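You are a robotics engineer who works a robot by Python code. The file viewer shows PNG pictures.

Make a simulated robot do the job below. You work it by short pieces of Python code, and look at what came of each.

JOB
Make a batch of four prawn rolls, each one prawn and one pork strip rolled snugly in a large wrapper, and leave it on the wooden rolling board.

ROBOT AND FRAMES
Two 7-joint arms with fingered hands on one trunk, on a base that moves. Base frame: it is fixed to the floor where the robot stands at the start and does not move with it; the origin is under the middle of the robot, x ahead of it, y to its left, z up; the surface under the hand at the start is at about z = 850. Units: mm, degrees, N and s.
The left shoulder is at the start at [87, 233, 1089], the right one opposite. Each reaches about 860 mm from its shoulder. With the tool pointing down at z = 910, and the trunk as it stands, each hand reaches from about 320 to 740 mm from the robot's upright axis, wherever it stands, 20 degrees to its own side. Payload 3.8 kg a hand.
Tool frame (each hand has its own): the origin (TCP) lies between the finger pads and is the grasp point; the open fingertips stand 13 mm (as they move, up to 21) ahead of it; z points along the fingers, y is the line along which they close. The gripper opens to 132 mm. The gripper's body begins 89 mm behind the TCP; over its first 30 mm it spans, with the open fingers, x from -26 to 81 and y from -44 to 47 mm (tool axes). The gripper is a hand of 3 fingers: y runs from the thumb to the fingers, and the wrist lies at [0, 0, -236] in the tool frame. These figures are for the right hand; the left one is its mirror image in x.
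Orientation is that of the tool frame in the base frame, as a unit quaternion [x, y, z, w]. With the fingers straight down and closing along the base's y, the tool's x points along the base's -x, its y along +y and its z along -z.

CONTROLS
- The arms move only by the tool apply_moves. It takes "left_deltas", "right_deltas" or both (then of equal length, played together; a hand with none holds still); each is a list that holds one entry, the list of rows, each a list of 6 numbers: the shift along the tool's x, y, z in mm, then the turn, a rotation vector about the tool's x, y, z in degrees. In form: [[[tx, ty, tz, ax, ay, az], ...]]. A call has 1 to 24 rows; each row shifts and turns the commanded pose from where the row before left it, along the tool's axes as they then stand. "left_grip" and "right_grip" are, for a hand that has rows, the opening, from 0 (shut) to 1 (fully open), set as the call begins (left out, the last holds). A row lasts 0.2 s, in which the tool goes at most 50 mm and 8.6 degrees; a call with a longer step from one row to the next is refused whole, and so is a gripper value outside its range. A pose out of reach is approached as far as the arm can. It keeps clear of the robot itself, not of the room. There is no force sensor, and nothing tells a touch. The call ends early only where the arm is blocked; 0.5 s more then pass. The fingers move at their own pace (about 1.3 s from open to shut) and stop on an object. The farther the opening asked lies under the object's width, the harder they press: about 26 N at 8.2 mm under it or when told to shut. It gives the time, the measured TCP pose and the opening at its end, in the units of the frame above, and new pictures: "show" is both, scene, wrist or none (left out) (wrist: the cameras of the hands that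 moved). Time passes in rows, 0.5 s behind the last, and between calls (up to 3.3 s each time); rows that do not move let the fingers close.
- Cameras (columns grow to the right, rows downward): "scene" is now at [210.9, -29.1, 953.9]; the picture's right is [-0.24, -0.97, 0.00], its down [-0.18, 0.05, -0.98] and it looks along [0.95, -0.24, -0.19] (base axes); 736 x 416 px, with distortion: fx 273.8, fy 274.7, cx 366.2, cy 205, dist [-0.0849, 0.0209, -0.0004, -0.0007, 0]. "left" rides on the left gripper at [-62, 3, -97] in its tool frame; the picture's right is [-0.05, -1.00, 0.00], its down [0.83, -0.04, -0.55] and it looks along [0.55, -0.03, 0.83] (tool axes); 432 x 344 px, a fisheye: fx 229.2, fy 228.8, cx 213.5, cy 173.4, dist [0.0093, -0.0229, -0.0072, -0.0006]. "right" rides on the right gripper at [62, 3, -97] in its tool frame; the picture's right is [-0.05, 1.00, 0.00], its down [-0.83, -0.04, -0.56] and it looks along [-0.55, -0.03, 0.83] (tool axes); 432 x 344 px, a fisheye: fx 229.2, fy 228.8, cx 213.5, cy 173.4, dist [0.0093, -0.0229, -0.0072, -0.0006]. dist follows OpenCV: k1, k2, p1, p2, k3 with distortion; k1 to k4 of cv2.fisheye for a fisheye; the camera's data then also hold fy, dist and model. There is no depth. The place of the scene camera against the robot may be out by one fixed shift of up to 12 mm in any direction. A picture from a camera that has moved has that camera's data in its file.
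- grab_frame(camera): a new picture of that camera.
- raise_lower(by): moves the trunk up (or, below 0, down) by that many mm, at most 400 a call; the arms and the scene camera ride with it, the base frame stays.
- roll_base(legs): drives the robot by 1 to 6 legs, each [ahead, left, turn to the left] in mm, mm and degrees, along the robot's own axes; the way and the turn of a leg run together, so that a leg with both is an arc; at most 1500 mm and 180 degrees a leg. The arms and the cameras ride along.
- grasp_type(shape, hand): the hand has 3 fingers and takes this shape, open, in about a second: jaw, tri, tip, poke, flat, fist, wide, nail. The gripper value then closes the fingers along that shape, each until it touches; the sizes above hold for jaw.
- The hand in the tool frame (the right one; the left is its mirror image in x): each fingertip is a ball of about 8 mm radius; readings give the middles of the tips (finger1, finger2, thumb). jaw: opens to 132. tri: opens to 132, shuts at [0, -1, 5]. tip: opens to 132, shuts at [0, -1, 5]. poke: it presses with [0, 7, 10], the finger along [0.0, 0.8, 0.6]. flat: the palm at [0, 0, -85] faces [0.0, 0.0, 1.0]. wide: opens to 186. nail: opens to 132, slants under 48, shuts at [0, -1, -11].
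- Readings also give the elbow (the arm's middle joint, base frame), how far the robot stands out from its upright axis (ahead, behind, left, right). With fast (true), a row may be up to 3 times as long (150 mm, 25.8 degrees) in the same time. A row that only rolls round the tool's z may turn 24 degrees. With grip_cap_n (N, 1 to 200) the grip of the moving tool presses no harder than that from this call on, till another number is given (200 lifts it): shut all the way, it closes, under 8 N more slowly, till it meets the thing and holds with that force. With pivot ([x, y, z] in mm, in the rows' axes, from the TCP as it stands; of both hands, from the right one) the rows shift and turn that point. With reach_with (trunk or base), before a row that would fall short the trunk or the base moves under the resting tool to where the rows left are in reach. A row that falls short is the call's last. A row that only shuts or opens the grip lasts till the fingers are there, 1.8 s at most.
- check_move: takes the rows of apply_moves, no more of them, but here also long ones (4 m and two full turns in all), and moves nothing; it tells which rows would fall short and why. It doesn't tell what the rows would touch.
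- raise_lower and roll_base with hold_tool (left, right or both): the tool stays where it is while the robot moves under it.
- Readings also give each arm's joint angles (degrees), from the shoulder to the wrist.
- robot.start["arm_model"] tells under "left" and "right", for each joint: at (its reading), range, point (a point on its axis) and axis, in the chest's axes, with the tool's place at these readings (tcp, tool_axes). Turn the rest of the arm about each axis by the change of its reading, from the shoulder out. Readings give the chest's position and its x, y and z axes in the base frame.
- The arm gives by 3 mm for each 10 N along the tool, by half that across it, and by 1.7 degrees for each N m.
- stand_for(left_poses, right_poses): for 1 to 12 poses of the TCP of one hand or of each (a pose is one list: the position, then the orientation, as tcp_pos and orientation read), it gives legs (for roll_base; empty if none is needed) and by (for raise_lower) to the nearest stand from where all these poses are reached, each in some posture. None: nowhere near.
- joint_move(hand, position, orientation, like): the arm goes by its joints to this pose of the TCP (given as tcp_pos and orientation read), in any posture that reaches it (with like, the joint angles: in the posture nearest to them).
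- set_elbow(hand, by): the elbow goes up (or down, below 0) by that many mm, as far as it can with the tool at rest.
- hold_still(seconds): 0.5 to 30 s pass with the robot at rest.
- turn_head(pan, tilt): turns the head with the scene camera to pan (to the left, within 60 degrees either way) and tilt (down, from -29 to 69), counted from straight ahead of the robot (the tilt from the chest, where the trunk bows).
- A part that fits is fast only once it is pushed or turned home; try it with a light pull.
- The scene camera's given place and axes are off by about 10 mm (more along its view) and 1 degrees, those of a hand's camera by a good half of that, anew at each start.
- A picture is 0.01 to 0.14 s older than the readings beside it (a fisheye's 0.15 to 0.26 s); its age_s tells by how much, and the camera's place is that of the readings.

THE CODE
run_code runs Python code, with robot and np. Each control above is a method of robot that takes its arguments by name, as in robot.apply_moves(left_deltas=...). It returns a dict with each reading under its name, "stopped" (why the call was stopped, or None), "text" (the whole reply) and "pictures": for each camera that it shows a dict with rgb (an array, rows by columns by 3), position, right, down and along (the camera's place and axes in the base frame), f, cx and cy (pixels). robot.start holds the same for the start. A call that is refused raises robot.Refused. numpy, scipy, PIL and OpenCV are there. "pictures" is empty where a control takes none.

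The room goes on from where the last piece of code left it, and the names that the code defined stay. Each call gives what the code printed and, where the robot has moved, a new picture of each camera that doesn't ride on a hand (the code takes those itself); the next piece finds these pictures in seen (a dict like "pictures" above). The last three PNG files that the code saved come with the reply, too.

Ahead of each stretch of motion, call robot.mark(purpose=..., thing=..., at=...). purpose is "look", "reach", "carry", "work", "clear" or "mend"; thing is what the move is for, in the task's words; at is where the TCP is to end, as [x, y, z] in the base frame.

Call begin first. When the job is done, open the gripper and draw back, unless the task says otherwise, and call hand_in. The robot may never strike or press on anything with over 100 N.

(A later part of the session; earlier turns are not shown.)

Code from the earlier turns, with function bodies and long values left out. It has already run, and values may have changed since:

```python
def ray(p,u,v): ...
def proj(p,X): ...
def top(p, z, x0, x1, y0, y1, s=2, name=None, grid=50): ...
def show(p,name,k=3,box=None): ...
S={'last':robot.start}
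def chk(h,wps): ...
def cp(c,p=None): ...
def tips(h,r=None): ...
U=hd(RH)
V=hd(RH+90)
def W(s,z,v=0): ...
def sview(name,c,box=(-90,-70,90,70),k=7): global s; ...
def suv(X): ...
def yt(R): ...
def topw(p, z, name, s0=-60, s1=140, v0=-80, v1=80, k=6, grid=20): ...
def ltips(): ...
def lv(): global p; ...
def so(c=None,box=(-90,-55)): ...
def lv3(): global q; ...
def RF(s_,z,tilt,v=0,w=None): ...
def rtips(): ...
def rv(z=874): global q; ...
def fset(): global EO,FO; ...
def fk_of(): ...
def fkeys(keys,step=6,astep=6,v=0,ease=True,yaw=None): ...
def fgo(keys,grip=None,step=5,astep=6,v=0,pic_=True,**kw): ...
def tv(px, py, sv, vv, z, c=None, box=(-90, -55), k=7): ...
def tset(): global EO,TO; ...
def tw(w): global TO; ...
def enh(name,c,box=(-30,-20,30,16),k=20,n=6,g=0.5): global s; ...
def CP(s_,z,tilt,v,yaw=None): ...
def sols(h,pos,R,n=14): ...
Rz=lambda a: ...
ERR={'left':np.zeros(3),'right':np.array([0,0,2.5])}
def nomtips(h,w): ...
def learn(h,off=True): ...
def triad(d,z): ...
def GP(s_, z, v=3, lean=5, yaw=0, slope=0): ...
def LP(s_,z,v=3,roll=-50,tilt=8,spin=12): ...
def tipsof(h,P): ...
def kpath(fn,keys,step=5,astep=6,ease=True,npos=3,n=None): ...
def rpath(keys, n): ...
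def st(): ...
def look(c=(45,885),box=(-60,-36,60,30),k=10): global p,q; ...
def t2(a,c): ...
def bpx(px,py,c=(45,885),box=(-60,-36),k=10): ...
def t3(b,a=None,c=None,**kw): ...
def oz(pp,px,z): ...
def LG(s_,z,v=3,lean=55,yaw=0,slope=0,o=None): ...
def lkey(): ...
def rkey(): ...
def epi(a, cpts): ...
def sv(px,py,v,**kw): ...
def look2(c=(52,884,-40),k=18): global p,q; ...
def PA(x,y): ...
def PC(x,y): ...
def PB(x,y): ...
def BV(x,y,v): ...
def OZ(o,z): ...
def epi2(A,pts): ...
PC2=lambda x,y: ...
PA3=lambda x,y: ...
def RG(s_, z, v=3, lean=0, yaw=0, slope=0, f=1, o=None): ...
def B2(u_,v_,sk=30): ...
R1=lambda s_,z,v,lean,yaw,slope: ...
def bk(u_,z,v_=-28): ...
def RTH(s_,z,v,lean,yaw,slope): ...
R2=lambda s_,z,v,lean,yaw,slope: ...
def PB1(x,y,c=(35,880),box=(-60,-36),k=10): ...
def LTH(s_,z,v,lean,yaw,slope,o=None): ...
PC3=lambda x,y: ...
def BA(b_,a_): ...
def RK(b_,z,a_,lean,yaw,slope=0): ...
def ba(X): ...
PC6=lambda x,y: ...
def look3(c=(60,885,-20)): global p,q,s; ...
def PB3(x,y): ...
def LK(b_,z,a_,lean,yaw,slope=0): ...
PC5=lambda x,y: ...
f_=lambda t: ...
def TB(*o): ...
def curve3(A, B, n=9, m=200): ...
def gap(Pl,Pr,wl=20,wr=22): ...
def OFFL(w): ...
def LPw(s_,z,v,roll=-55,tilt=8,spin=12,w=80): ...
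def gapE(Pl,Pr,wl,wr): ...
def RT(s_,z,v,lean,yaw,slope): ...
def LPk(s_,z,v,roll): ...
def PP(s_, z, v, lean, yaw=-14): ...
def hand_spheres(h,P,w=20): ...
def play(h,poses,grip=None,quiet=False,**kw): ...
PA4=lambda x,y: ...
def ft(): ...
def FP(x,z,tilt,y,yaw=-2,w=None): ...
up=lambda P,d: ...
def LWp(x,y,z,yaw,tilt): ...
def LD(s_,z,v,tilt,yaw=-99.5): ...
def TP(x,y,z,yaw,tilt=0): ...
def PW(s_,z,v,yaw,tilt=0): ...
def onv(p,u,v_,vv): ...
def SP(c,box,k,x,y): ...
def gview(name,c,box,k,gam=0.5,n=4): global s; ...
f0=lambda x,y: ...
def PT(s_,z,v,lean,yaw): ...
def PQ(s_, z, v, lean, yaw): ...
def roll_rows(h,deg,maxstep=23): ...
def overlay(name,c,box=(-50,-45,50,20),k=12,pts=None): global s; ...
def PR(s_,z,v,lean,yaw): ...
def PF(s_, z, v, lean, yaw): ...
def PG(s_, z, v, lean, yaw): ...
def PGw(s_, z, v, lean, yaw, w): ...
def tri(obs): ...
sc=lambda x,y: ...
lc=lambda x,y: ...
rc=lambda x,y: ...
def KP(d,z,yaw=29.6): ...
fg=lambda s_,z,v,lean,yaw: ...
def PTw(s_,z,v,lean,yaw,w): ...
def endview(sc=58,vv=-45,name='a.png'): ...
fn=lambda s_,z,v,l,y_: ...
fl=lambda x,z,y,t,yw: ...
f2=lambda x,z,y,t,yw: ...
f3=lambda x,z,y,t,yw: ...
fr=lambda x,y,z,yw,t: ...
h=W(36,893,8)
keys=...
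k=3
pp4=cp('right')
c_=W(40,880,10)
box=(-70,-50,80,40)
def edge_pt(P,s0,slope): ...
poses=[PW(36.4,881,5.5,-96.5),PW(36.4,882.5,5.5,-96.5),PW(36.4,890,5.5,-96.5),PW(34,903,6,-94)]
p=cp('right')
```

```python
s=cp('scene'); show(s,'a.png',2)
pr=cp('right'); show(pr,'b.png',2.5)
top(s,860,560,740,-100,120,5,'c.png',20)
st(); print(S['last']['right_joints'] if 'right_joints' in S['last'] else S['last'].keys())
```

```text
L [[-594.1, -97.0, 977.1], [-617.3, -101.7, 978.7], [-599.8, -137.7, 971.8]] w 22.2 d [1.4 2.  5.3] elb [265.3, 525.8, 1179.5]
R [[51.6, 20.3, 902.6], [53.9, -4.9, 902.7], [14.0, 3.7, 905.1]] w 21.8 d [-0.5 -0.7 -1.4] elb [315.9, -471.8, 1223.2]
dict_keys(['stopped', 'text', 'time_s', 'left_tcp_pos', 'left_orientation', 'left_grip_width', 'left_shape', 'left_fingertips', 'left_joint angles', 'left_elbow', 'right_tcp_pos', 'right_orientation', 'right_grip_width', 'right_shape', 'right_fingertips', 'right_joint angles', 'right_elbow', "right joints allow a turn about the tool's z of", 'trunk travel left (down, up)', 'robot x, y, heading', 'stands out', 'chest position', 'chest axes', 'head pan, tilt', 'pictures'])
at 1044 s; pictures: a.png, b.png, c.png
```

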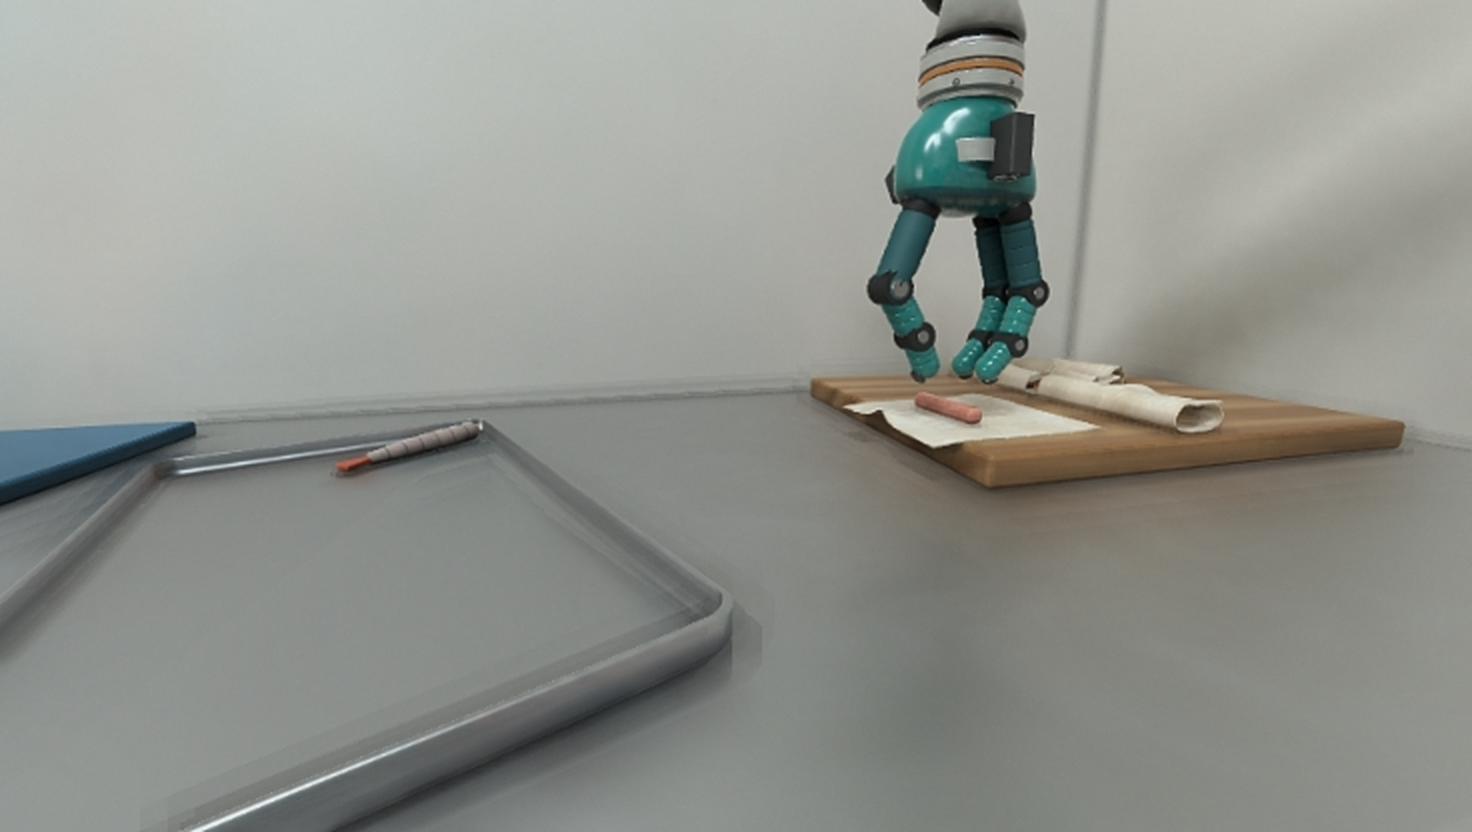

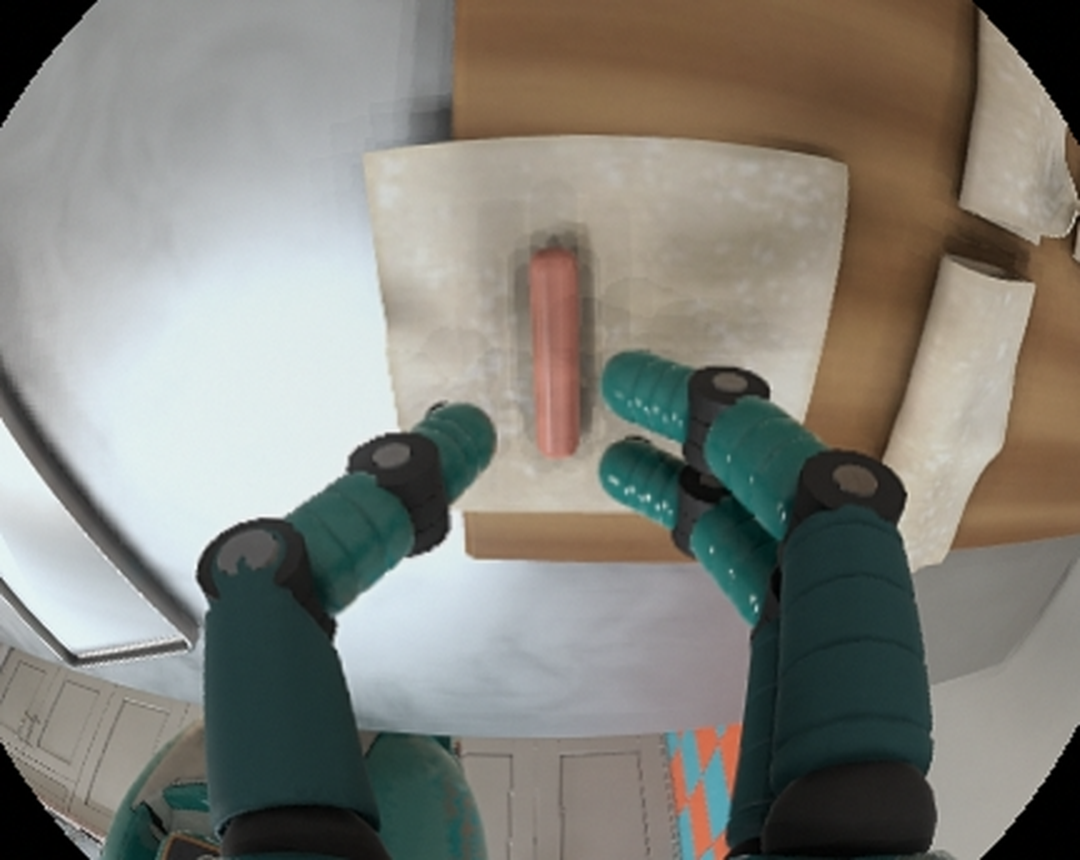

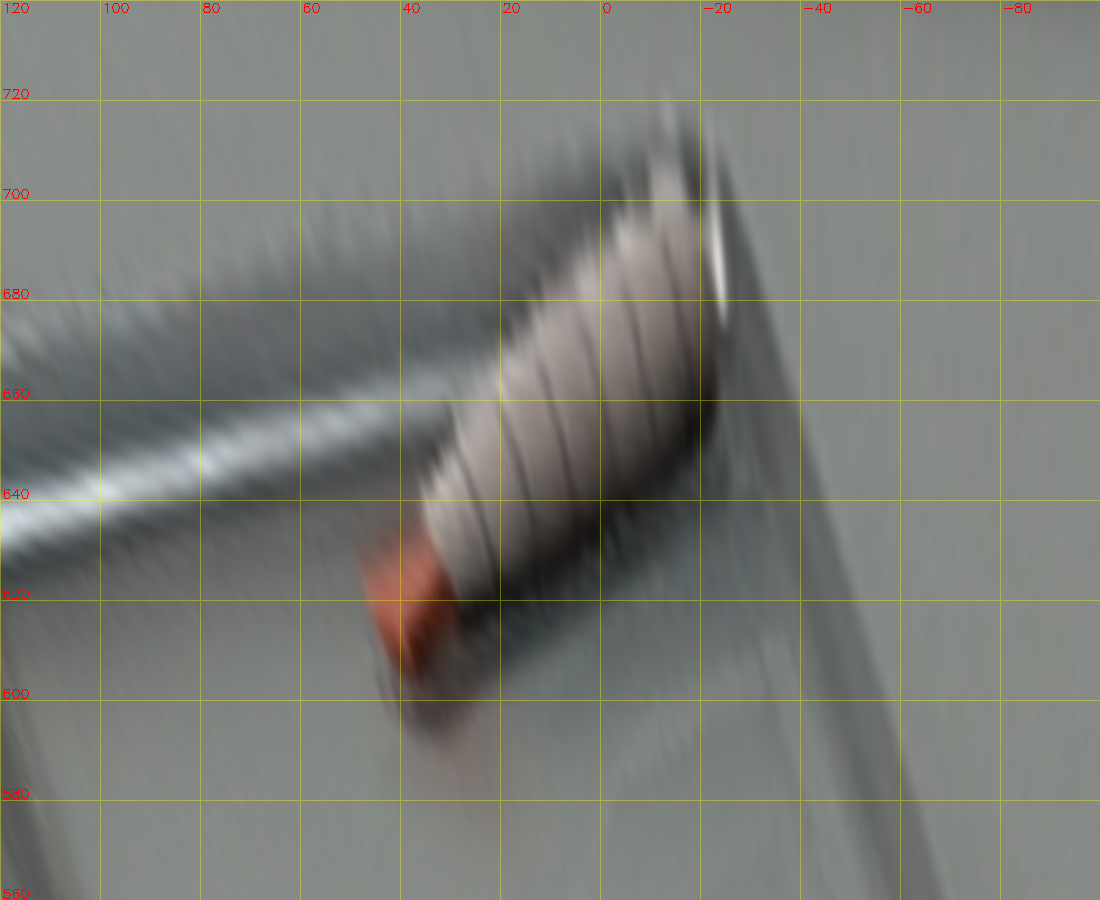

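```python
X0=W(34,903,6)
keys=[(X0[0],X0[1],903,-94,0),(X0[0]+8,X0[1]+30,925,-80,0),(610,-130,935,-20,0),(644,-8,915,30,0),(649,6.5,890,38,0)]
ps=kpath(TP,keys,step=24,astep=8.2)
print(len(ps)); r=chk('right',ps[::2]+[ps[-1]])
```

```text
18
every row is in reach
right fingertips at the last pose, as now bent (base frame): [[658.0, 27.0, 890.0], [673.0, 8.0, 890.0], [635.0, -6.0, 892.0]]
at 1044 s; pictures: scene
```

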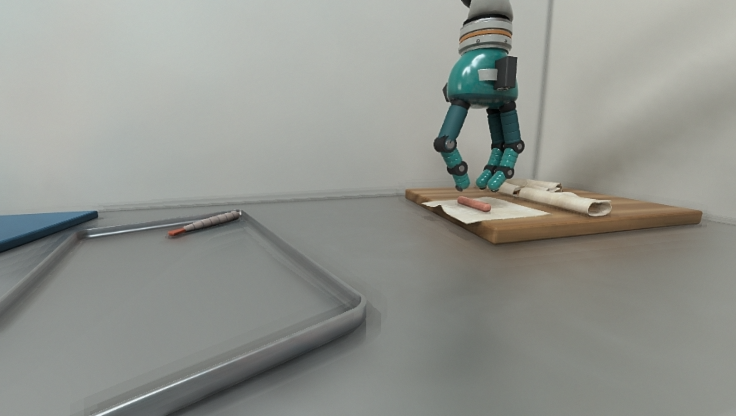

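```python
robot.mark(purpose='reach',thing='prawn',at=[649,6.5,868])
r=play('right',ps,grip=26/132)
print(r['right_joint angles']); learn('right'); print(ERR['right'],np.array(tips('right')).round(1))
pr=cp('right'); show(pr,'a.png',2.5)
im=top(pr,860,590,720,-70,80,7,'b.png',10)
sview('c.png',np.array([650,7,870]))
```

```text
t=1047.6 stopped=None
 right: [651.3   4.2 894.5] cmd-meas [-2.4  2.  -1.4] dR 0.1 w=27.1 J=[130.3, 27.4, -94.2, 61.8, 111.4, -82.0, 17.2] elb=[458.0, -222.4, 1160.5]
[130.3, 27.4, -94.2, 61.8, 111.4, -82.0, 17.2]
[-2.4  2.  -1.4] [[660.5  26.1 889.5]
 [674.9   7.5 889. ]
 [634.5 -10.5 890. ]]
at 1048 s; pictures: scene, a.png, b.png, c.png
```

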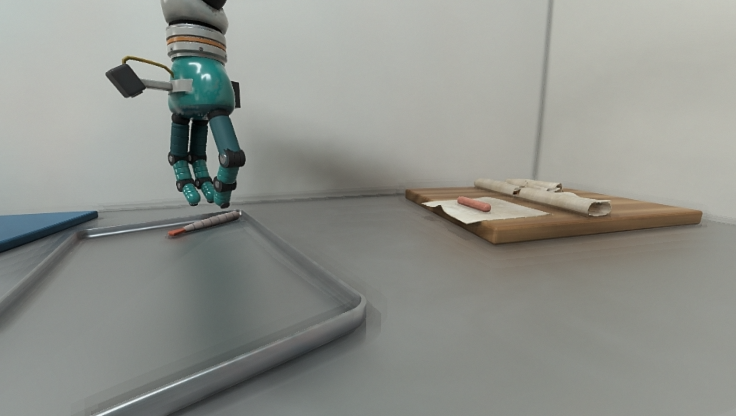

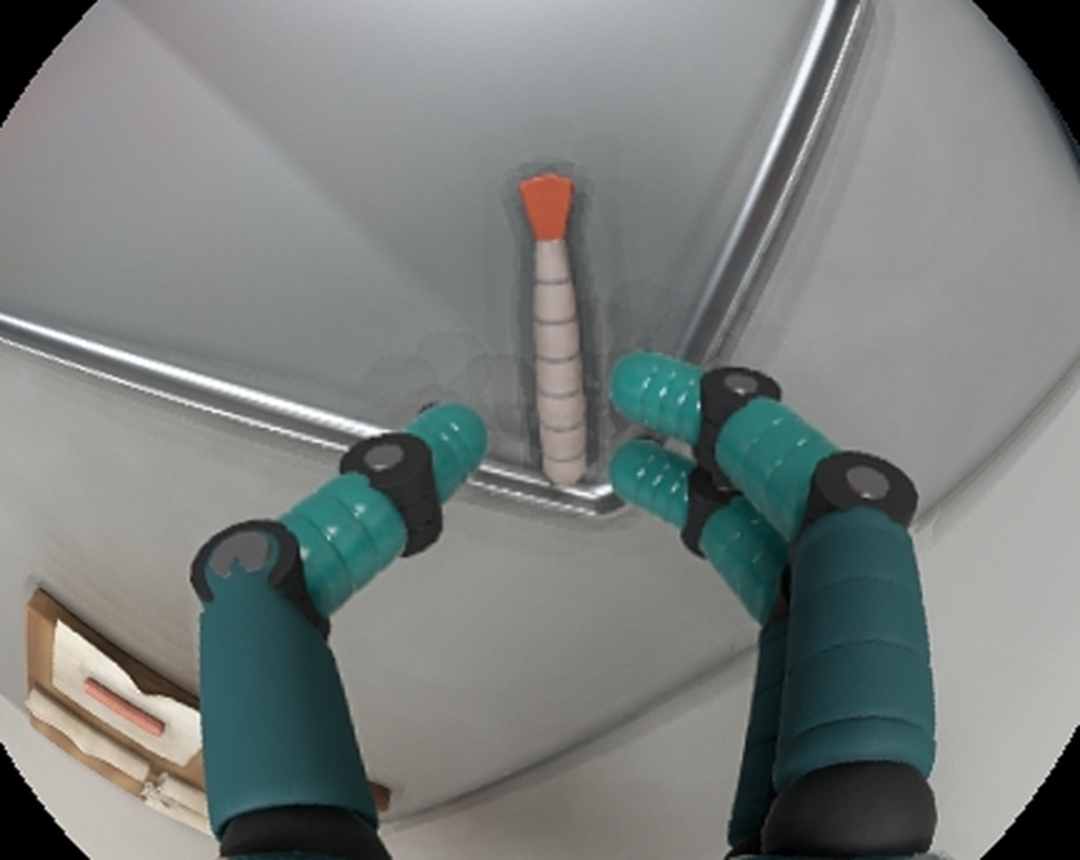

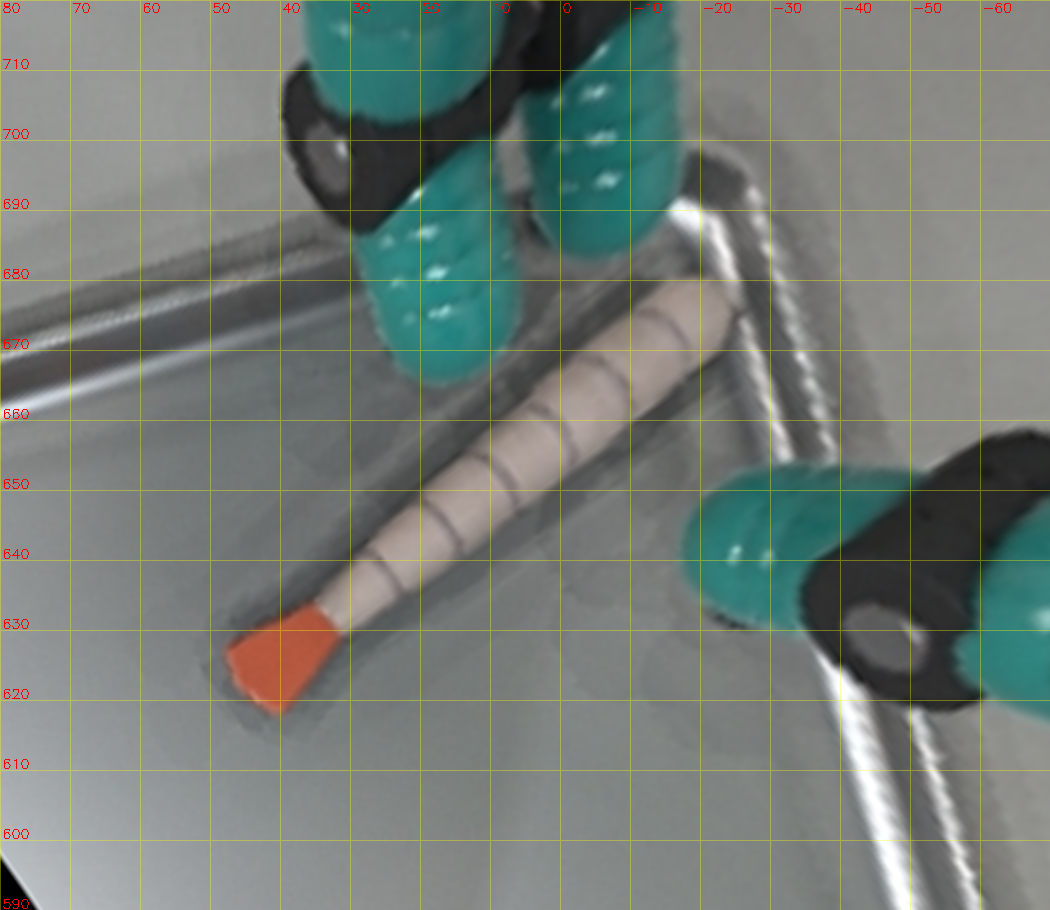

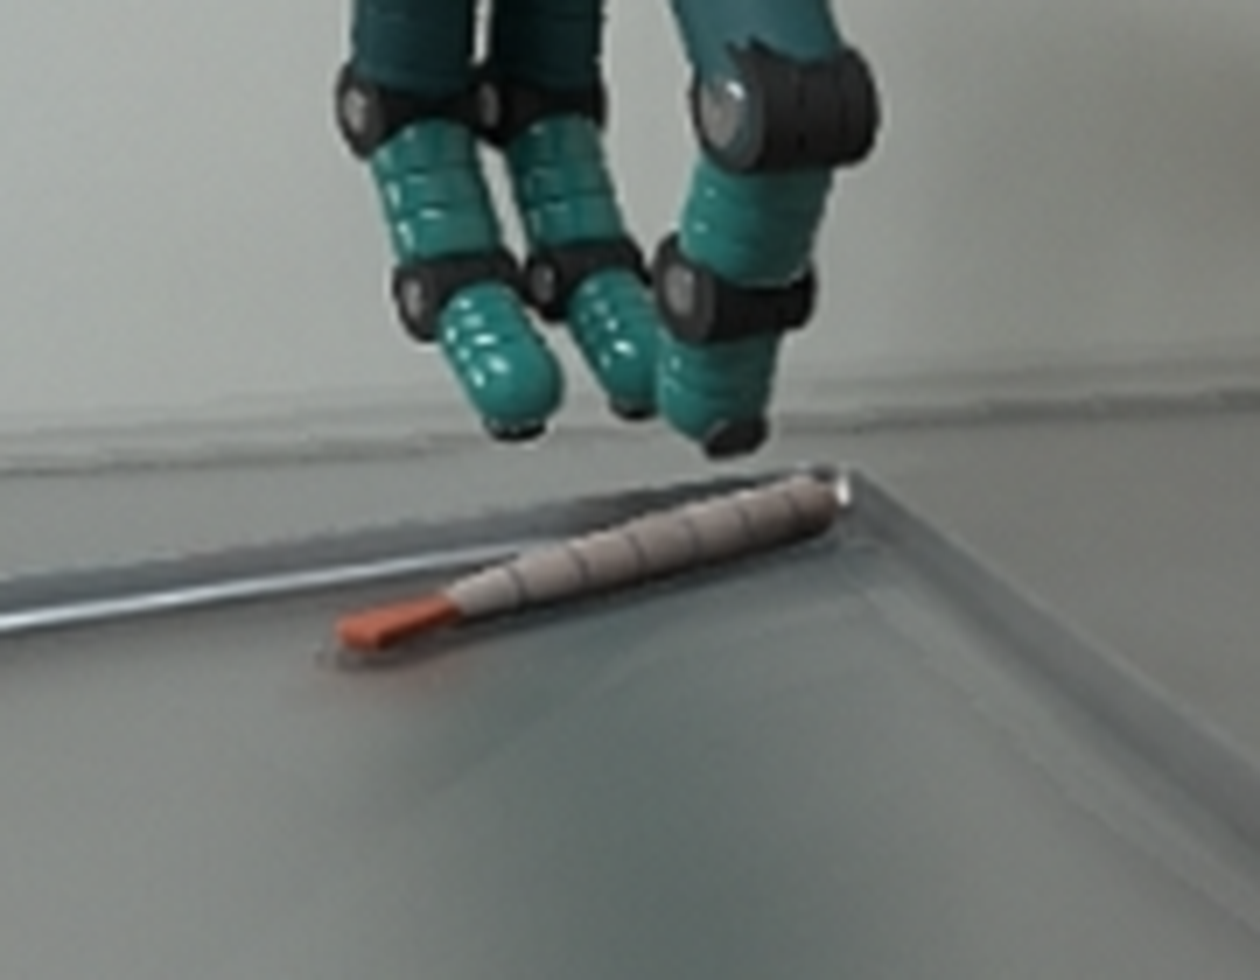

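```python
robot.mark(purpose='reach',thing='prawn',at=[654,6,868])
ps=kpath(TP,[(651.3,4.2,890,38,0),(651.6,4,875,39,0),(652,4.3,863.6,39,0)],step=7)
r=play('right',ps); print(np.array(tips('right')).round(1))
ps=[TP(652.7,4.9,863.6,39),TP(653.6,5.6,863.6,39),TP(654,6,863.6,39),TP(654,6,863.6,39),TP(654,6,863.6,39)]
r=play('right',ps,grip=0,grip_cap_n=4.5); print(np.array(tips('right')).round(1))
pr=cp('right'); show(pr,'a.png',2.5)
sview('c.png',np.array([650,7,870]))
```

```text
t=1049.0 stopped=None
 right: [652.6   4.7 869.3] cmd-meas [-2.7  1.9 -2.6] dR 0.4 w=27.1 J=[129.1, 26.5, -96.4, 61.7, 111.4, -79.2, 16.5] elb=[460.2, -221.7, 1148.0]
[[661.5  26.7 864.3]
 [676.2   8.2 863.8]
 [635.9 -10.2 864.8]]
t=1050.7 stopped=None
 right: [652.4   7.7 869.2] cmd-meas [-0.5  0.6 -2.5] dR 0.4 w=8.1 J=[129.0, 25.9, -96.3, 60.7, 111.4, -79.5, 16.0] elb=[460.1, -218.6, 1150.8]
[[653.7  23.8 863.9]
 [668.    4.4 863.9]
 [641.3  -1.7 865.3]]
at 1051 s; pictures: scene, a.png, c.png
```

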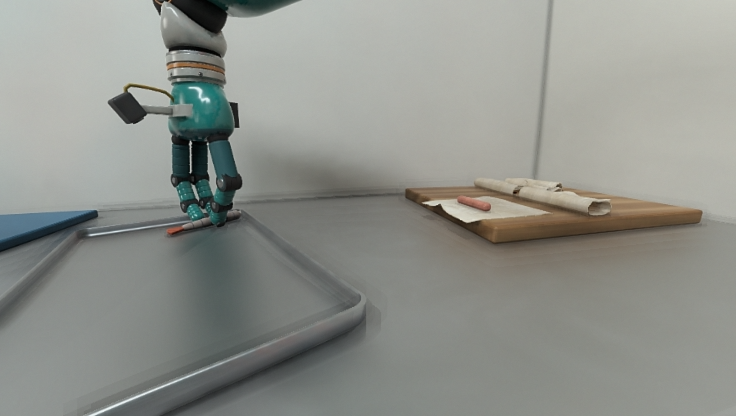

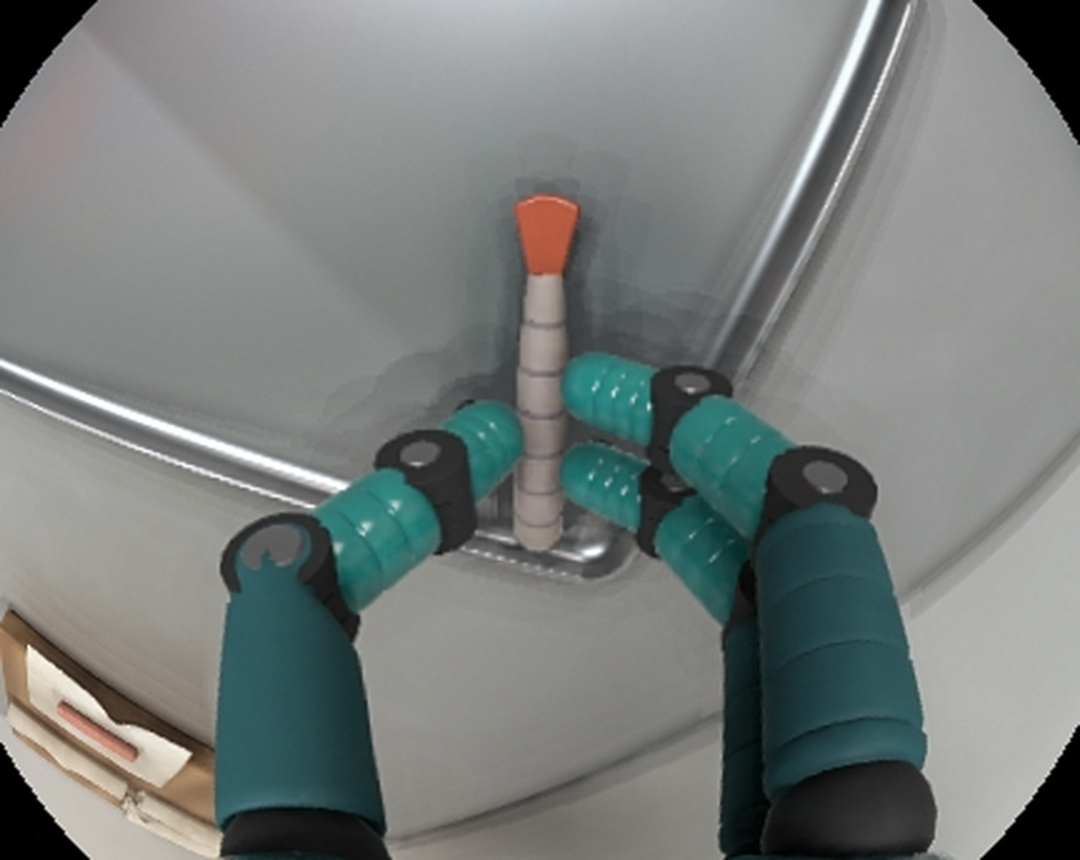

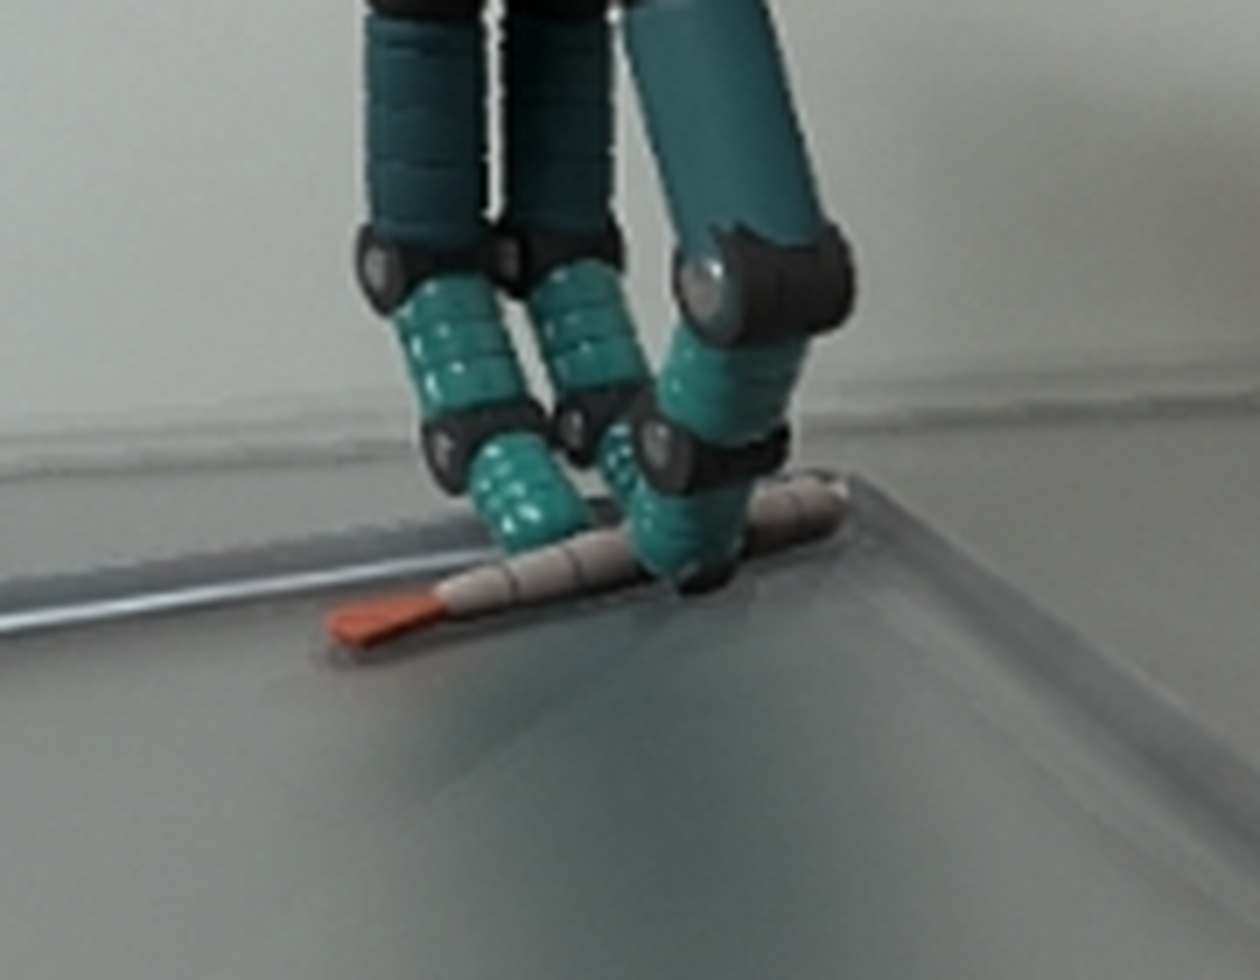

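```python
robot.mark(purpose='carry',thing='prawn',at=[float(x) for x in W(48,888,10)])
ps=kpath(TP,[(654,6,863.6,39,0),(653,6.5,872,39,0),(650,5,888,40,0)],step=6)
r=play('right',ps); print(np.array(tips('right')).round(1))
pr=cp('right'); show(pr,'a.png',2.5)
sview('c.png',np.array([650,7,870]))
```

```text
t=1052.2 stopped=None
 right: [648.9   6.8 892.3] cmd-meas [-1.   0.5 -1.2] dR 0.5 w=8.0 J=[130.8, 27.4, -94.9, 62.5, 111.9, -81.4, 16.3] elb=[457.6, -223.3, 1161.0]
[[649.2  22.3 887.8]
 [663.4   2.7 887.6]
 [638.   -2.7 888.3]]
at 1052 s; pictures: scene, a.png, c.png
```

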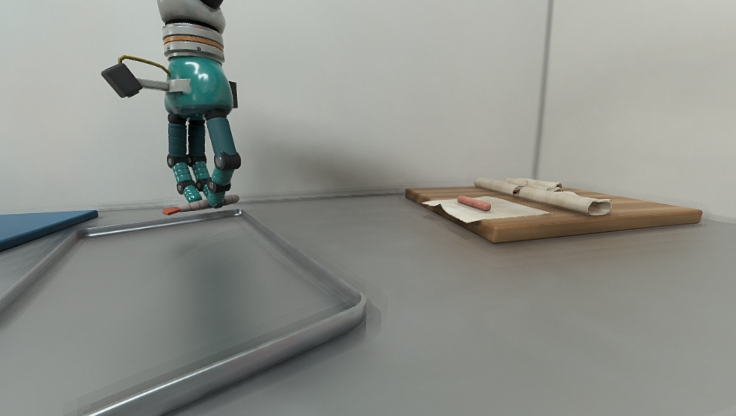

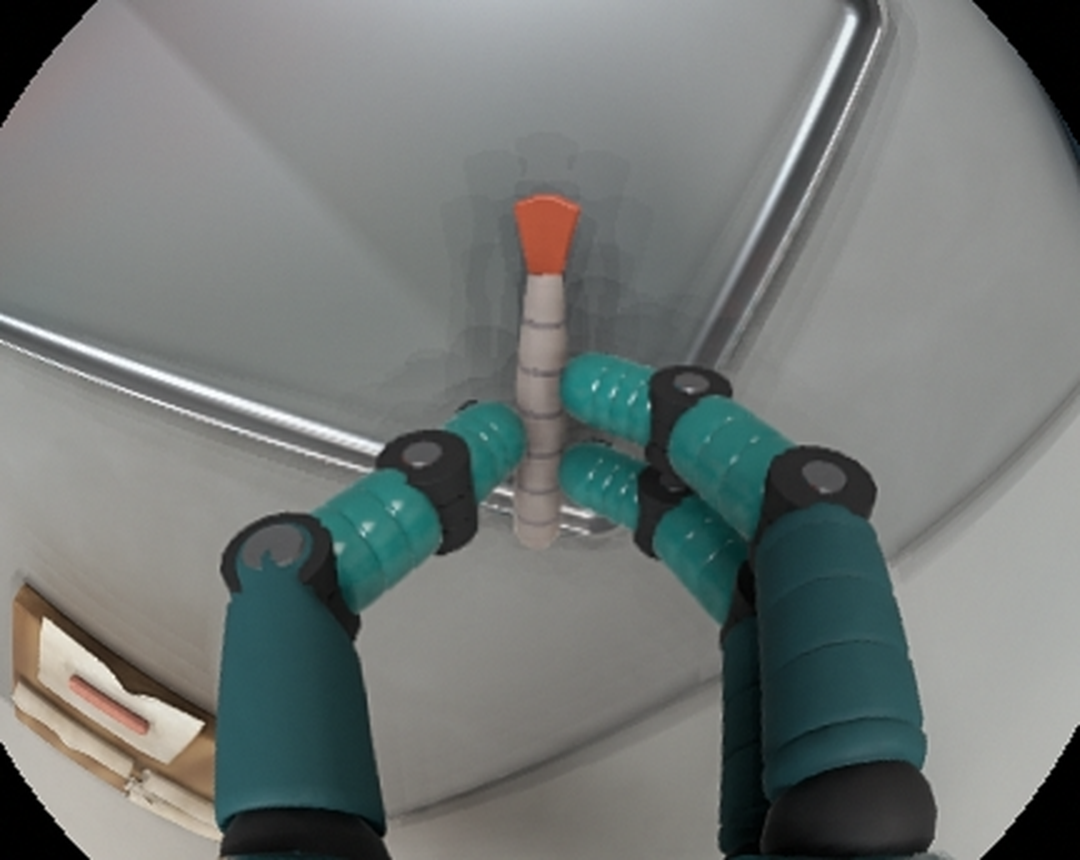

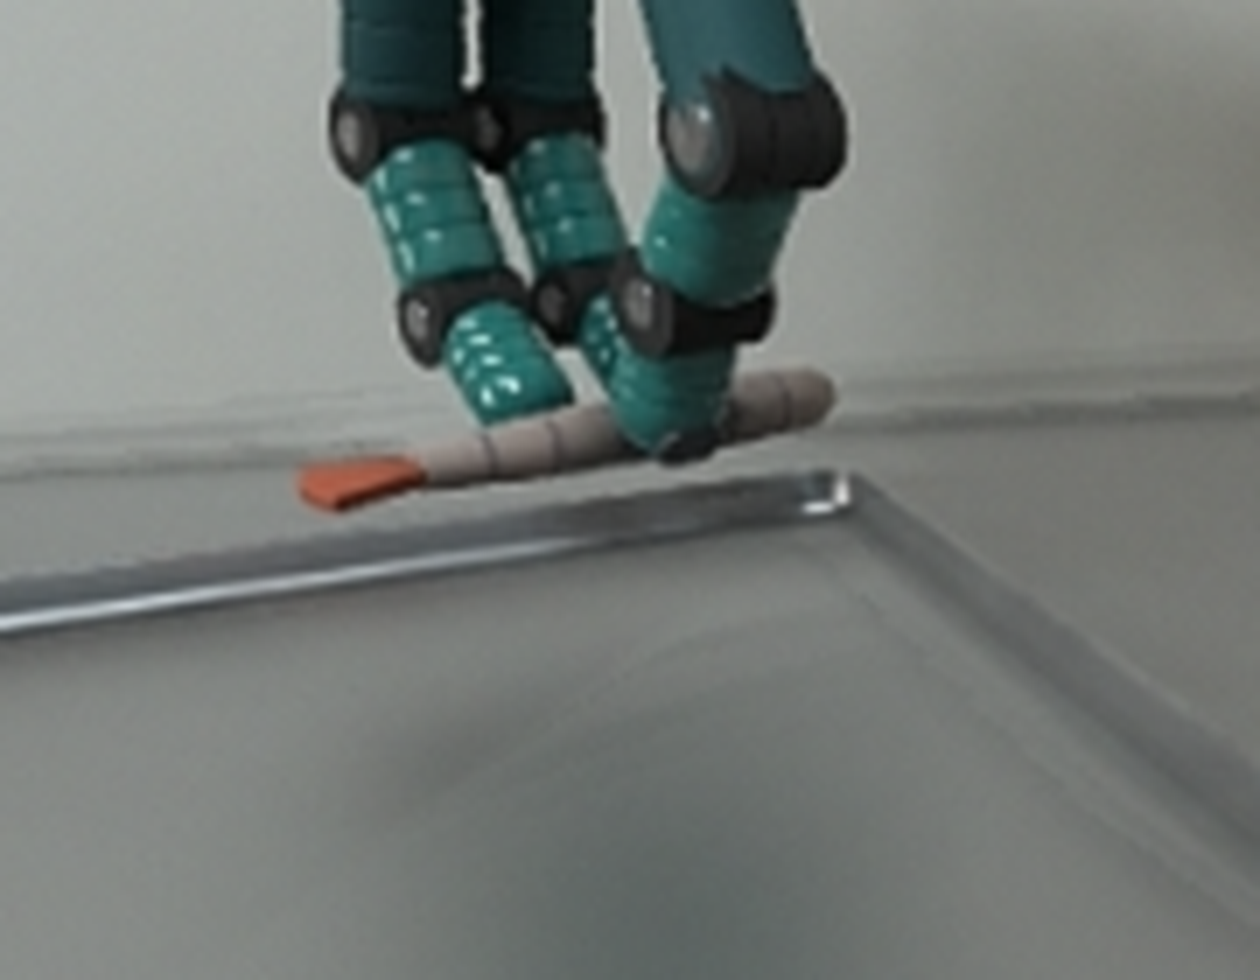

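```python
X1=W(50,897,11)
keys=[(650,5,888,40,0),(640,-25,905,46,2),(600,-170,918,66,12),(X1[0]+5,X1[1]+22,908,82,20),(X1[0],X1[1],896,84.3,21)]
ps=kpath(TP,keys,step=22,astep=5)
print(len(ps))
r=play('right',ps+[ps[-1]]); learn('right'); st()
pr=cp('right'); show(pr,'a.png',2.5)
topw(pr,875,'b.png',-30,130,-70,90,6,10)
endview(45,-20,'c.png')
```

```text
18
t=1056.4 stopped=None
 right: [ 555.6 -325.9  900.5] cmd-meas [ 1.  -0.1 -1.5] dR 0.6 w=8.1 J=[113.4, 92.9, -87.9, 101.3, 120.9, -70.2, -60.0] elb=[273.2, -524.1, 1158.8]
L [[-594.0, -97.0, 977.0], [-617.2, -101.7, 978.6], [-599.7, -137.7, 971.7]] w 22.2 d [1.4 2.1 5.4] elb [270.6, 525.0, 1177.5]
R [[39.3, -5.0, 899.9], [39.2, 19.2, 899.3], [61.7, 8.4, 891.6]] w 8.1 d [ 1.  -0.1 -1.5] elb [273.2, -524.1, 1158.8]
at 1056 s; pictures: scene, a.png, b.png, c.png
```

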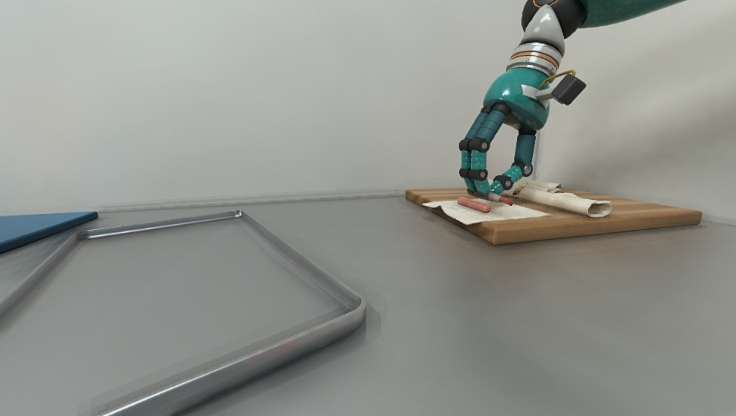

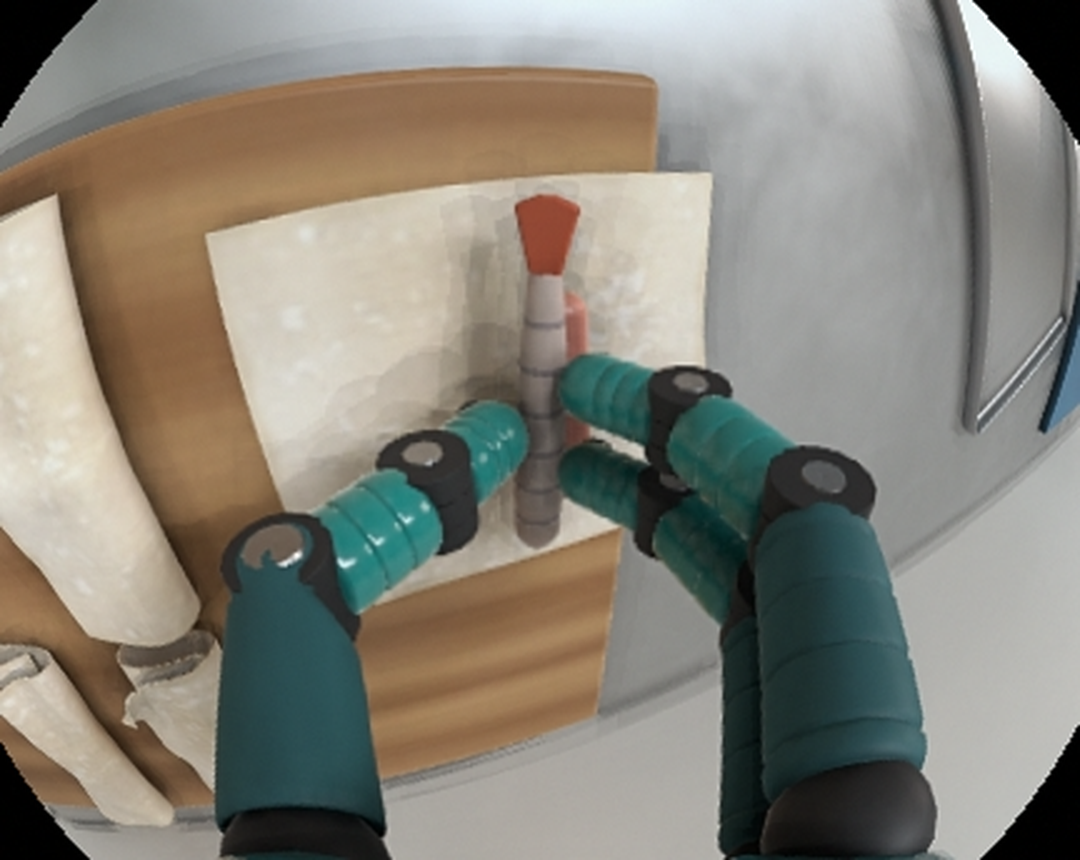

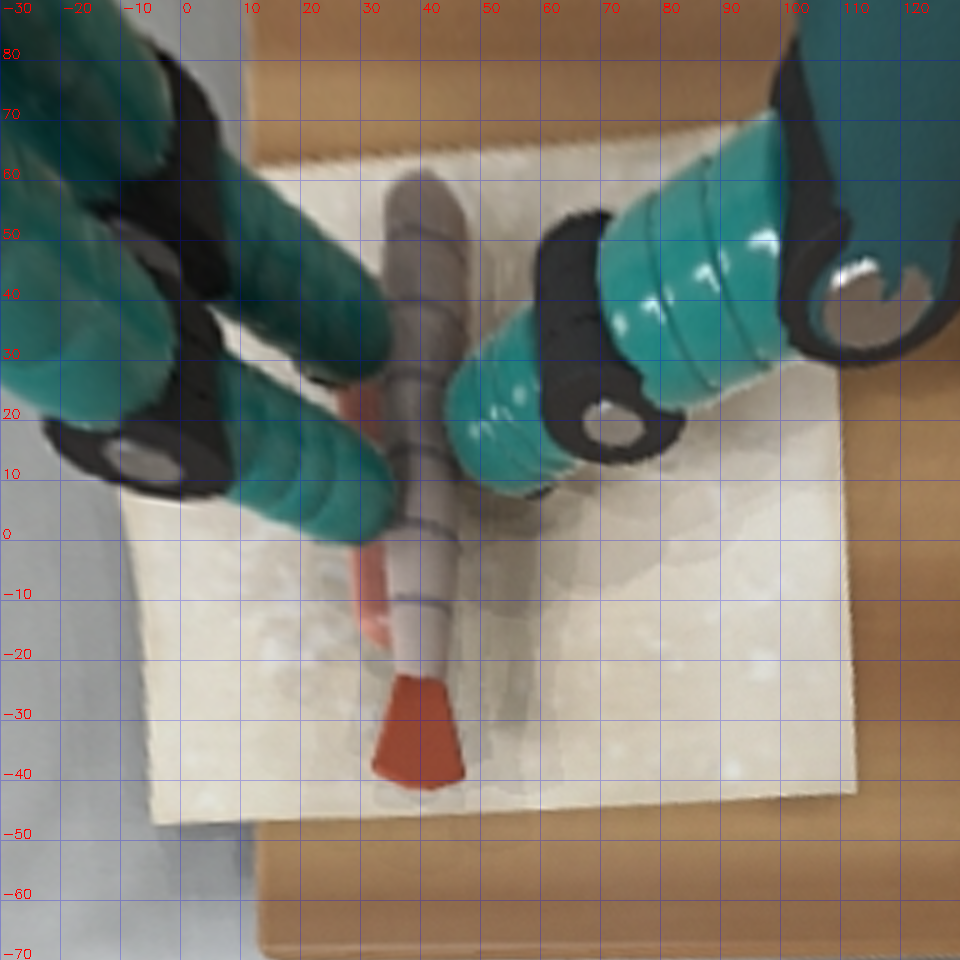

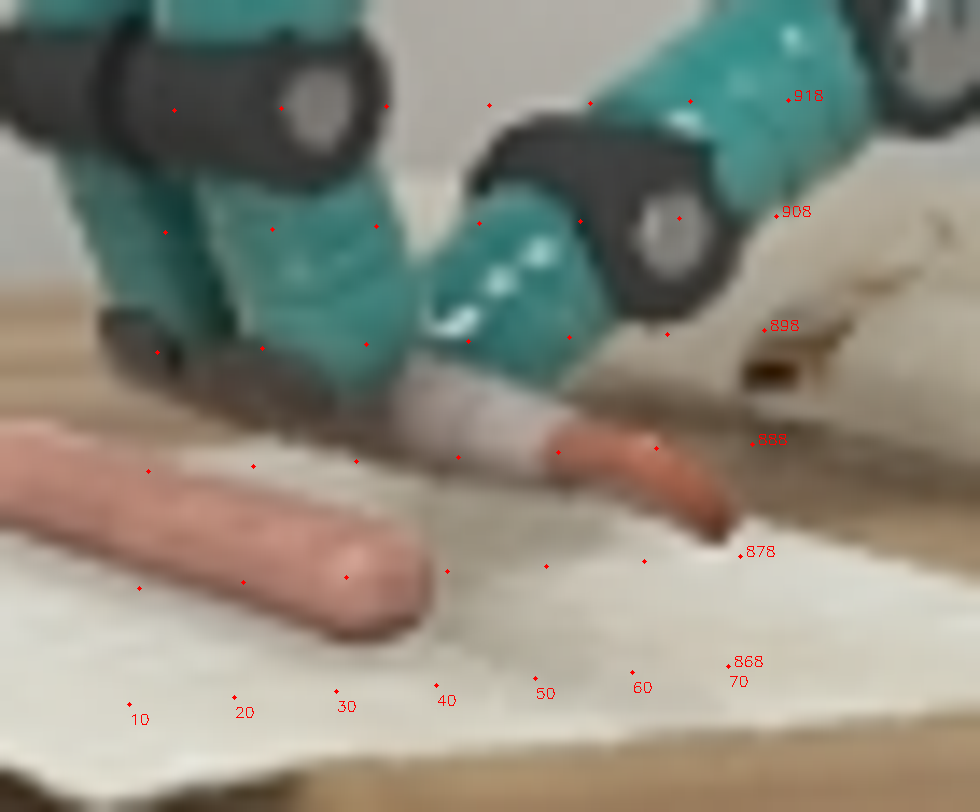

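```python
topw(pr,891.5,'a.png',0,100,-60,80,7,10)
topw(pr,869.5,'b.png',-30,130,-70,90,6,10)
uv0=proj(s,W(45,888,-20))[0].astype(int)
def EV(x,y): return (s,uv0[0]-35+x/14-0.5,uv0[1]-32+y/14-0.5)
def WP(x,y,k=2.5): return (pr,x/k-0.5,y/k-0.5)
print('tail base',tri([EV(555,452),WP(545,274)]))
print('tail tip',tri([EV(690,485),WP(548,197)]))
print('pork end',tri([EV(368,578),WP(567,297)]))
```

```text
tail base [ 45.3 -26.8 889.1]
tail tip [ 45.4 -43.1 889.6]
pork end [ 34.8 -17.  876.7]
at 1056 s; pictures: a.png, b.png
```

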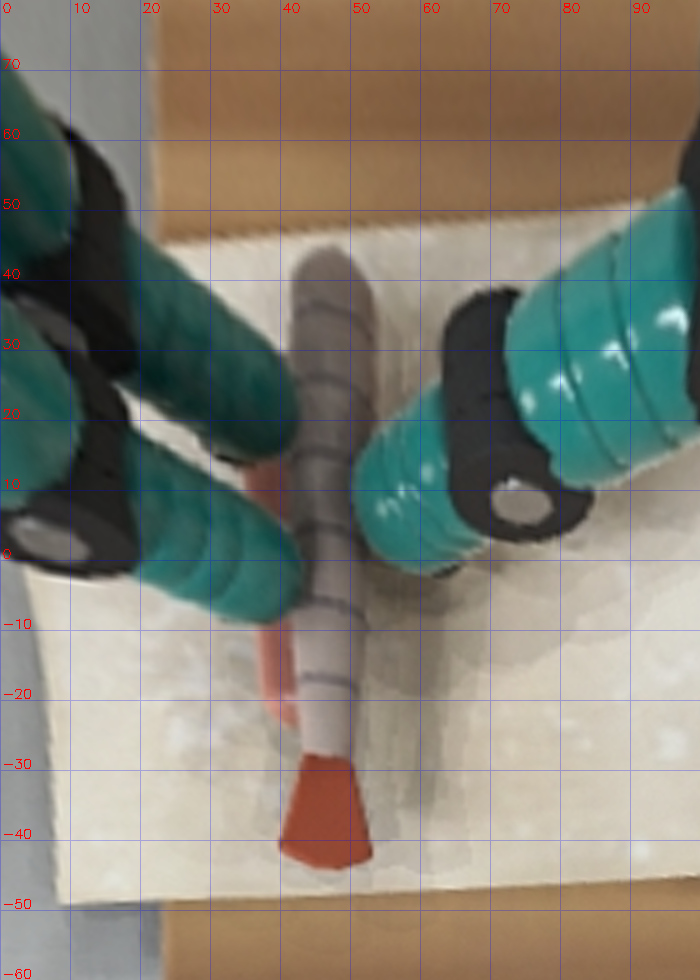

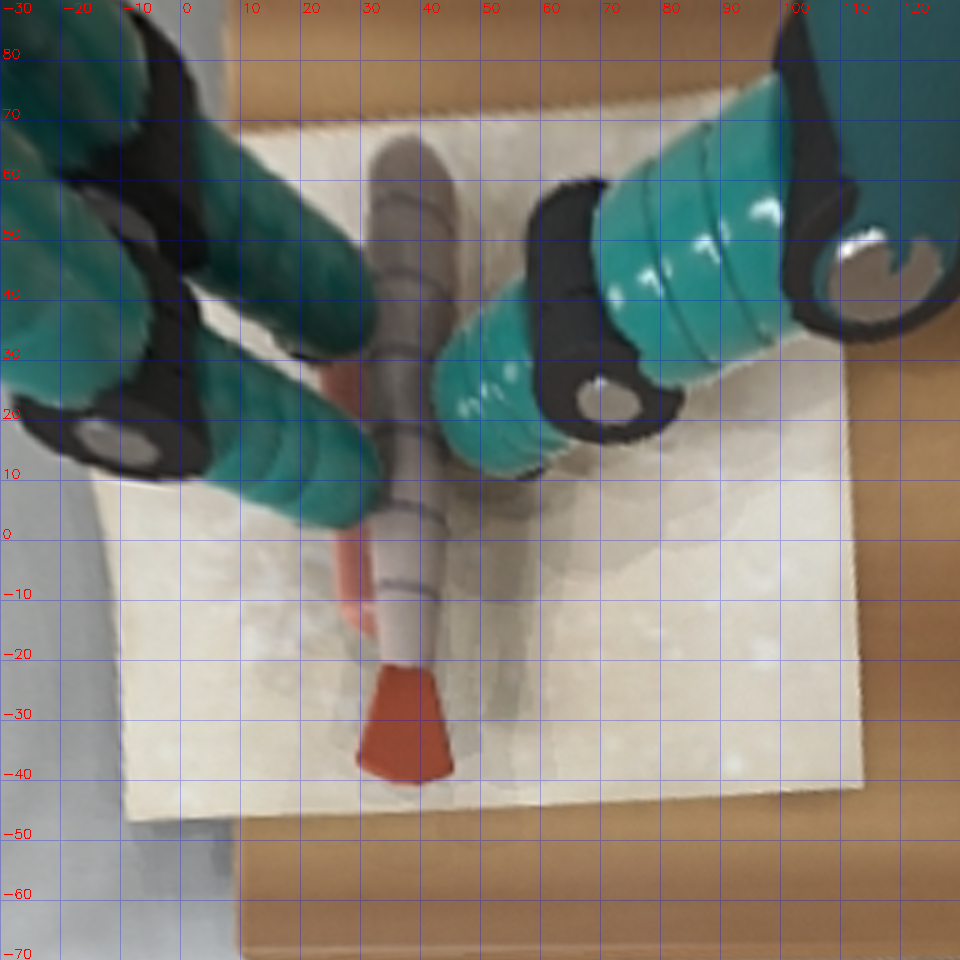

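```python
robot.mark(purpose='carry',thing='prawn',at=[float(x) for x in W(50,890,17)])
ps=kpath(PP,[(50.5,895.6,7.8,21,3.8),(49.6,892,15,23,7.3),(49,886,16.8,23.5,8.2)],step=4,astep=2)
r=play('right',ps+[ps[-1]],quiet=True); st()
pr=cp('right'); topw(pr,880.5,'a.png',-20,120,-60,80,7,10)
endview(45,-20,'c.png')
```

```text
L [[-594.2, -97.1, 977.2], [-617.4, -101.8, 978.8], [-599.9, -137.7, 971.9]] w 22.2 d [1.4 1.9 5.2] elb [270.6, 525.0, 1177.5]
R [[40.1, 4.9, 892.3], [38.0, 28.9, 891.6], [60.9, 20.1, 883.0]] w 8.1 d [-0.2 -0.9 -3.6] elb [281.9, -519.7, 1151.2]
at 1058 s; pictures: scene, a.png, c.png
```

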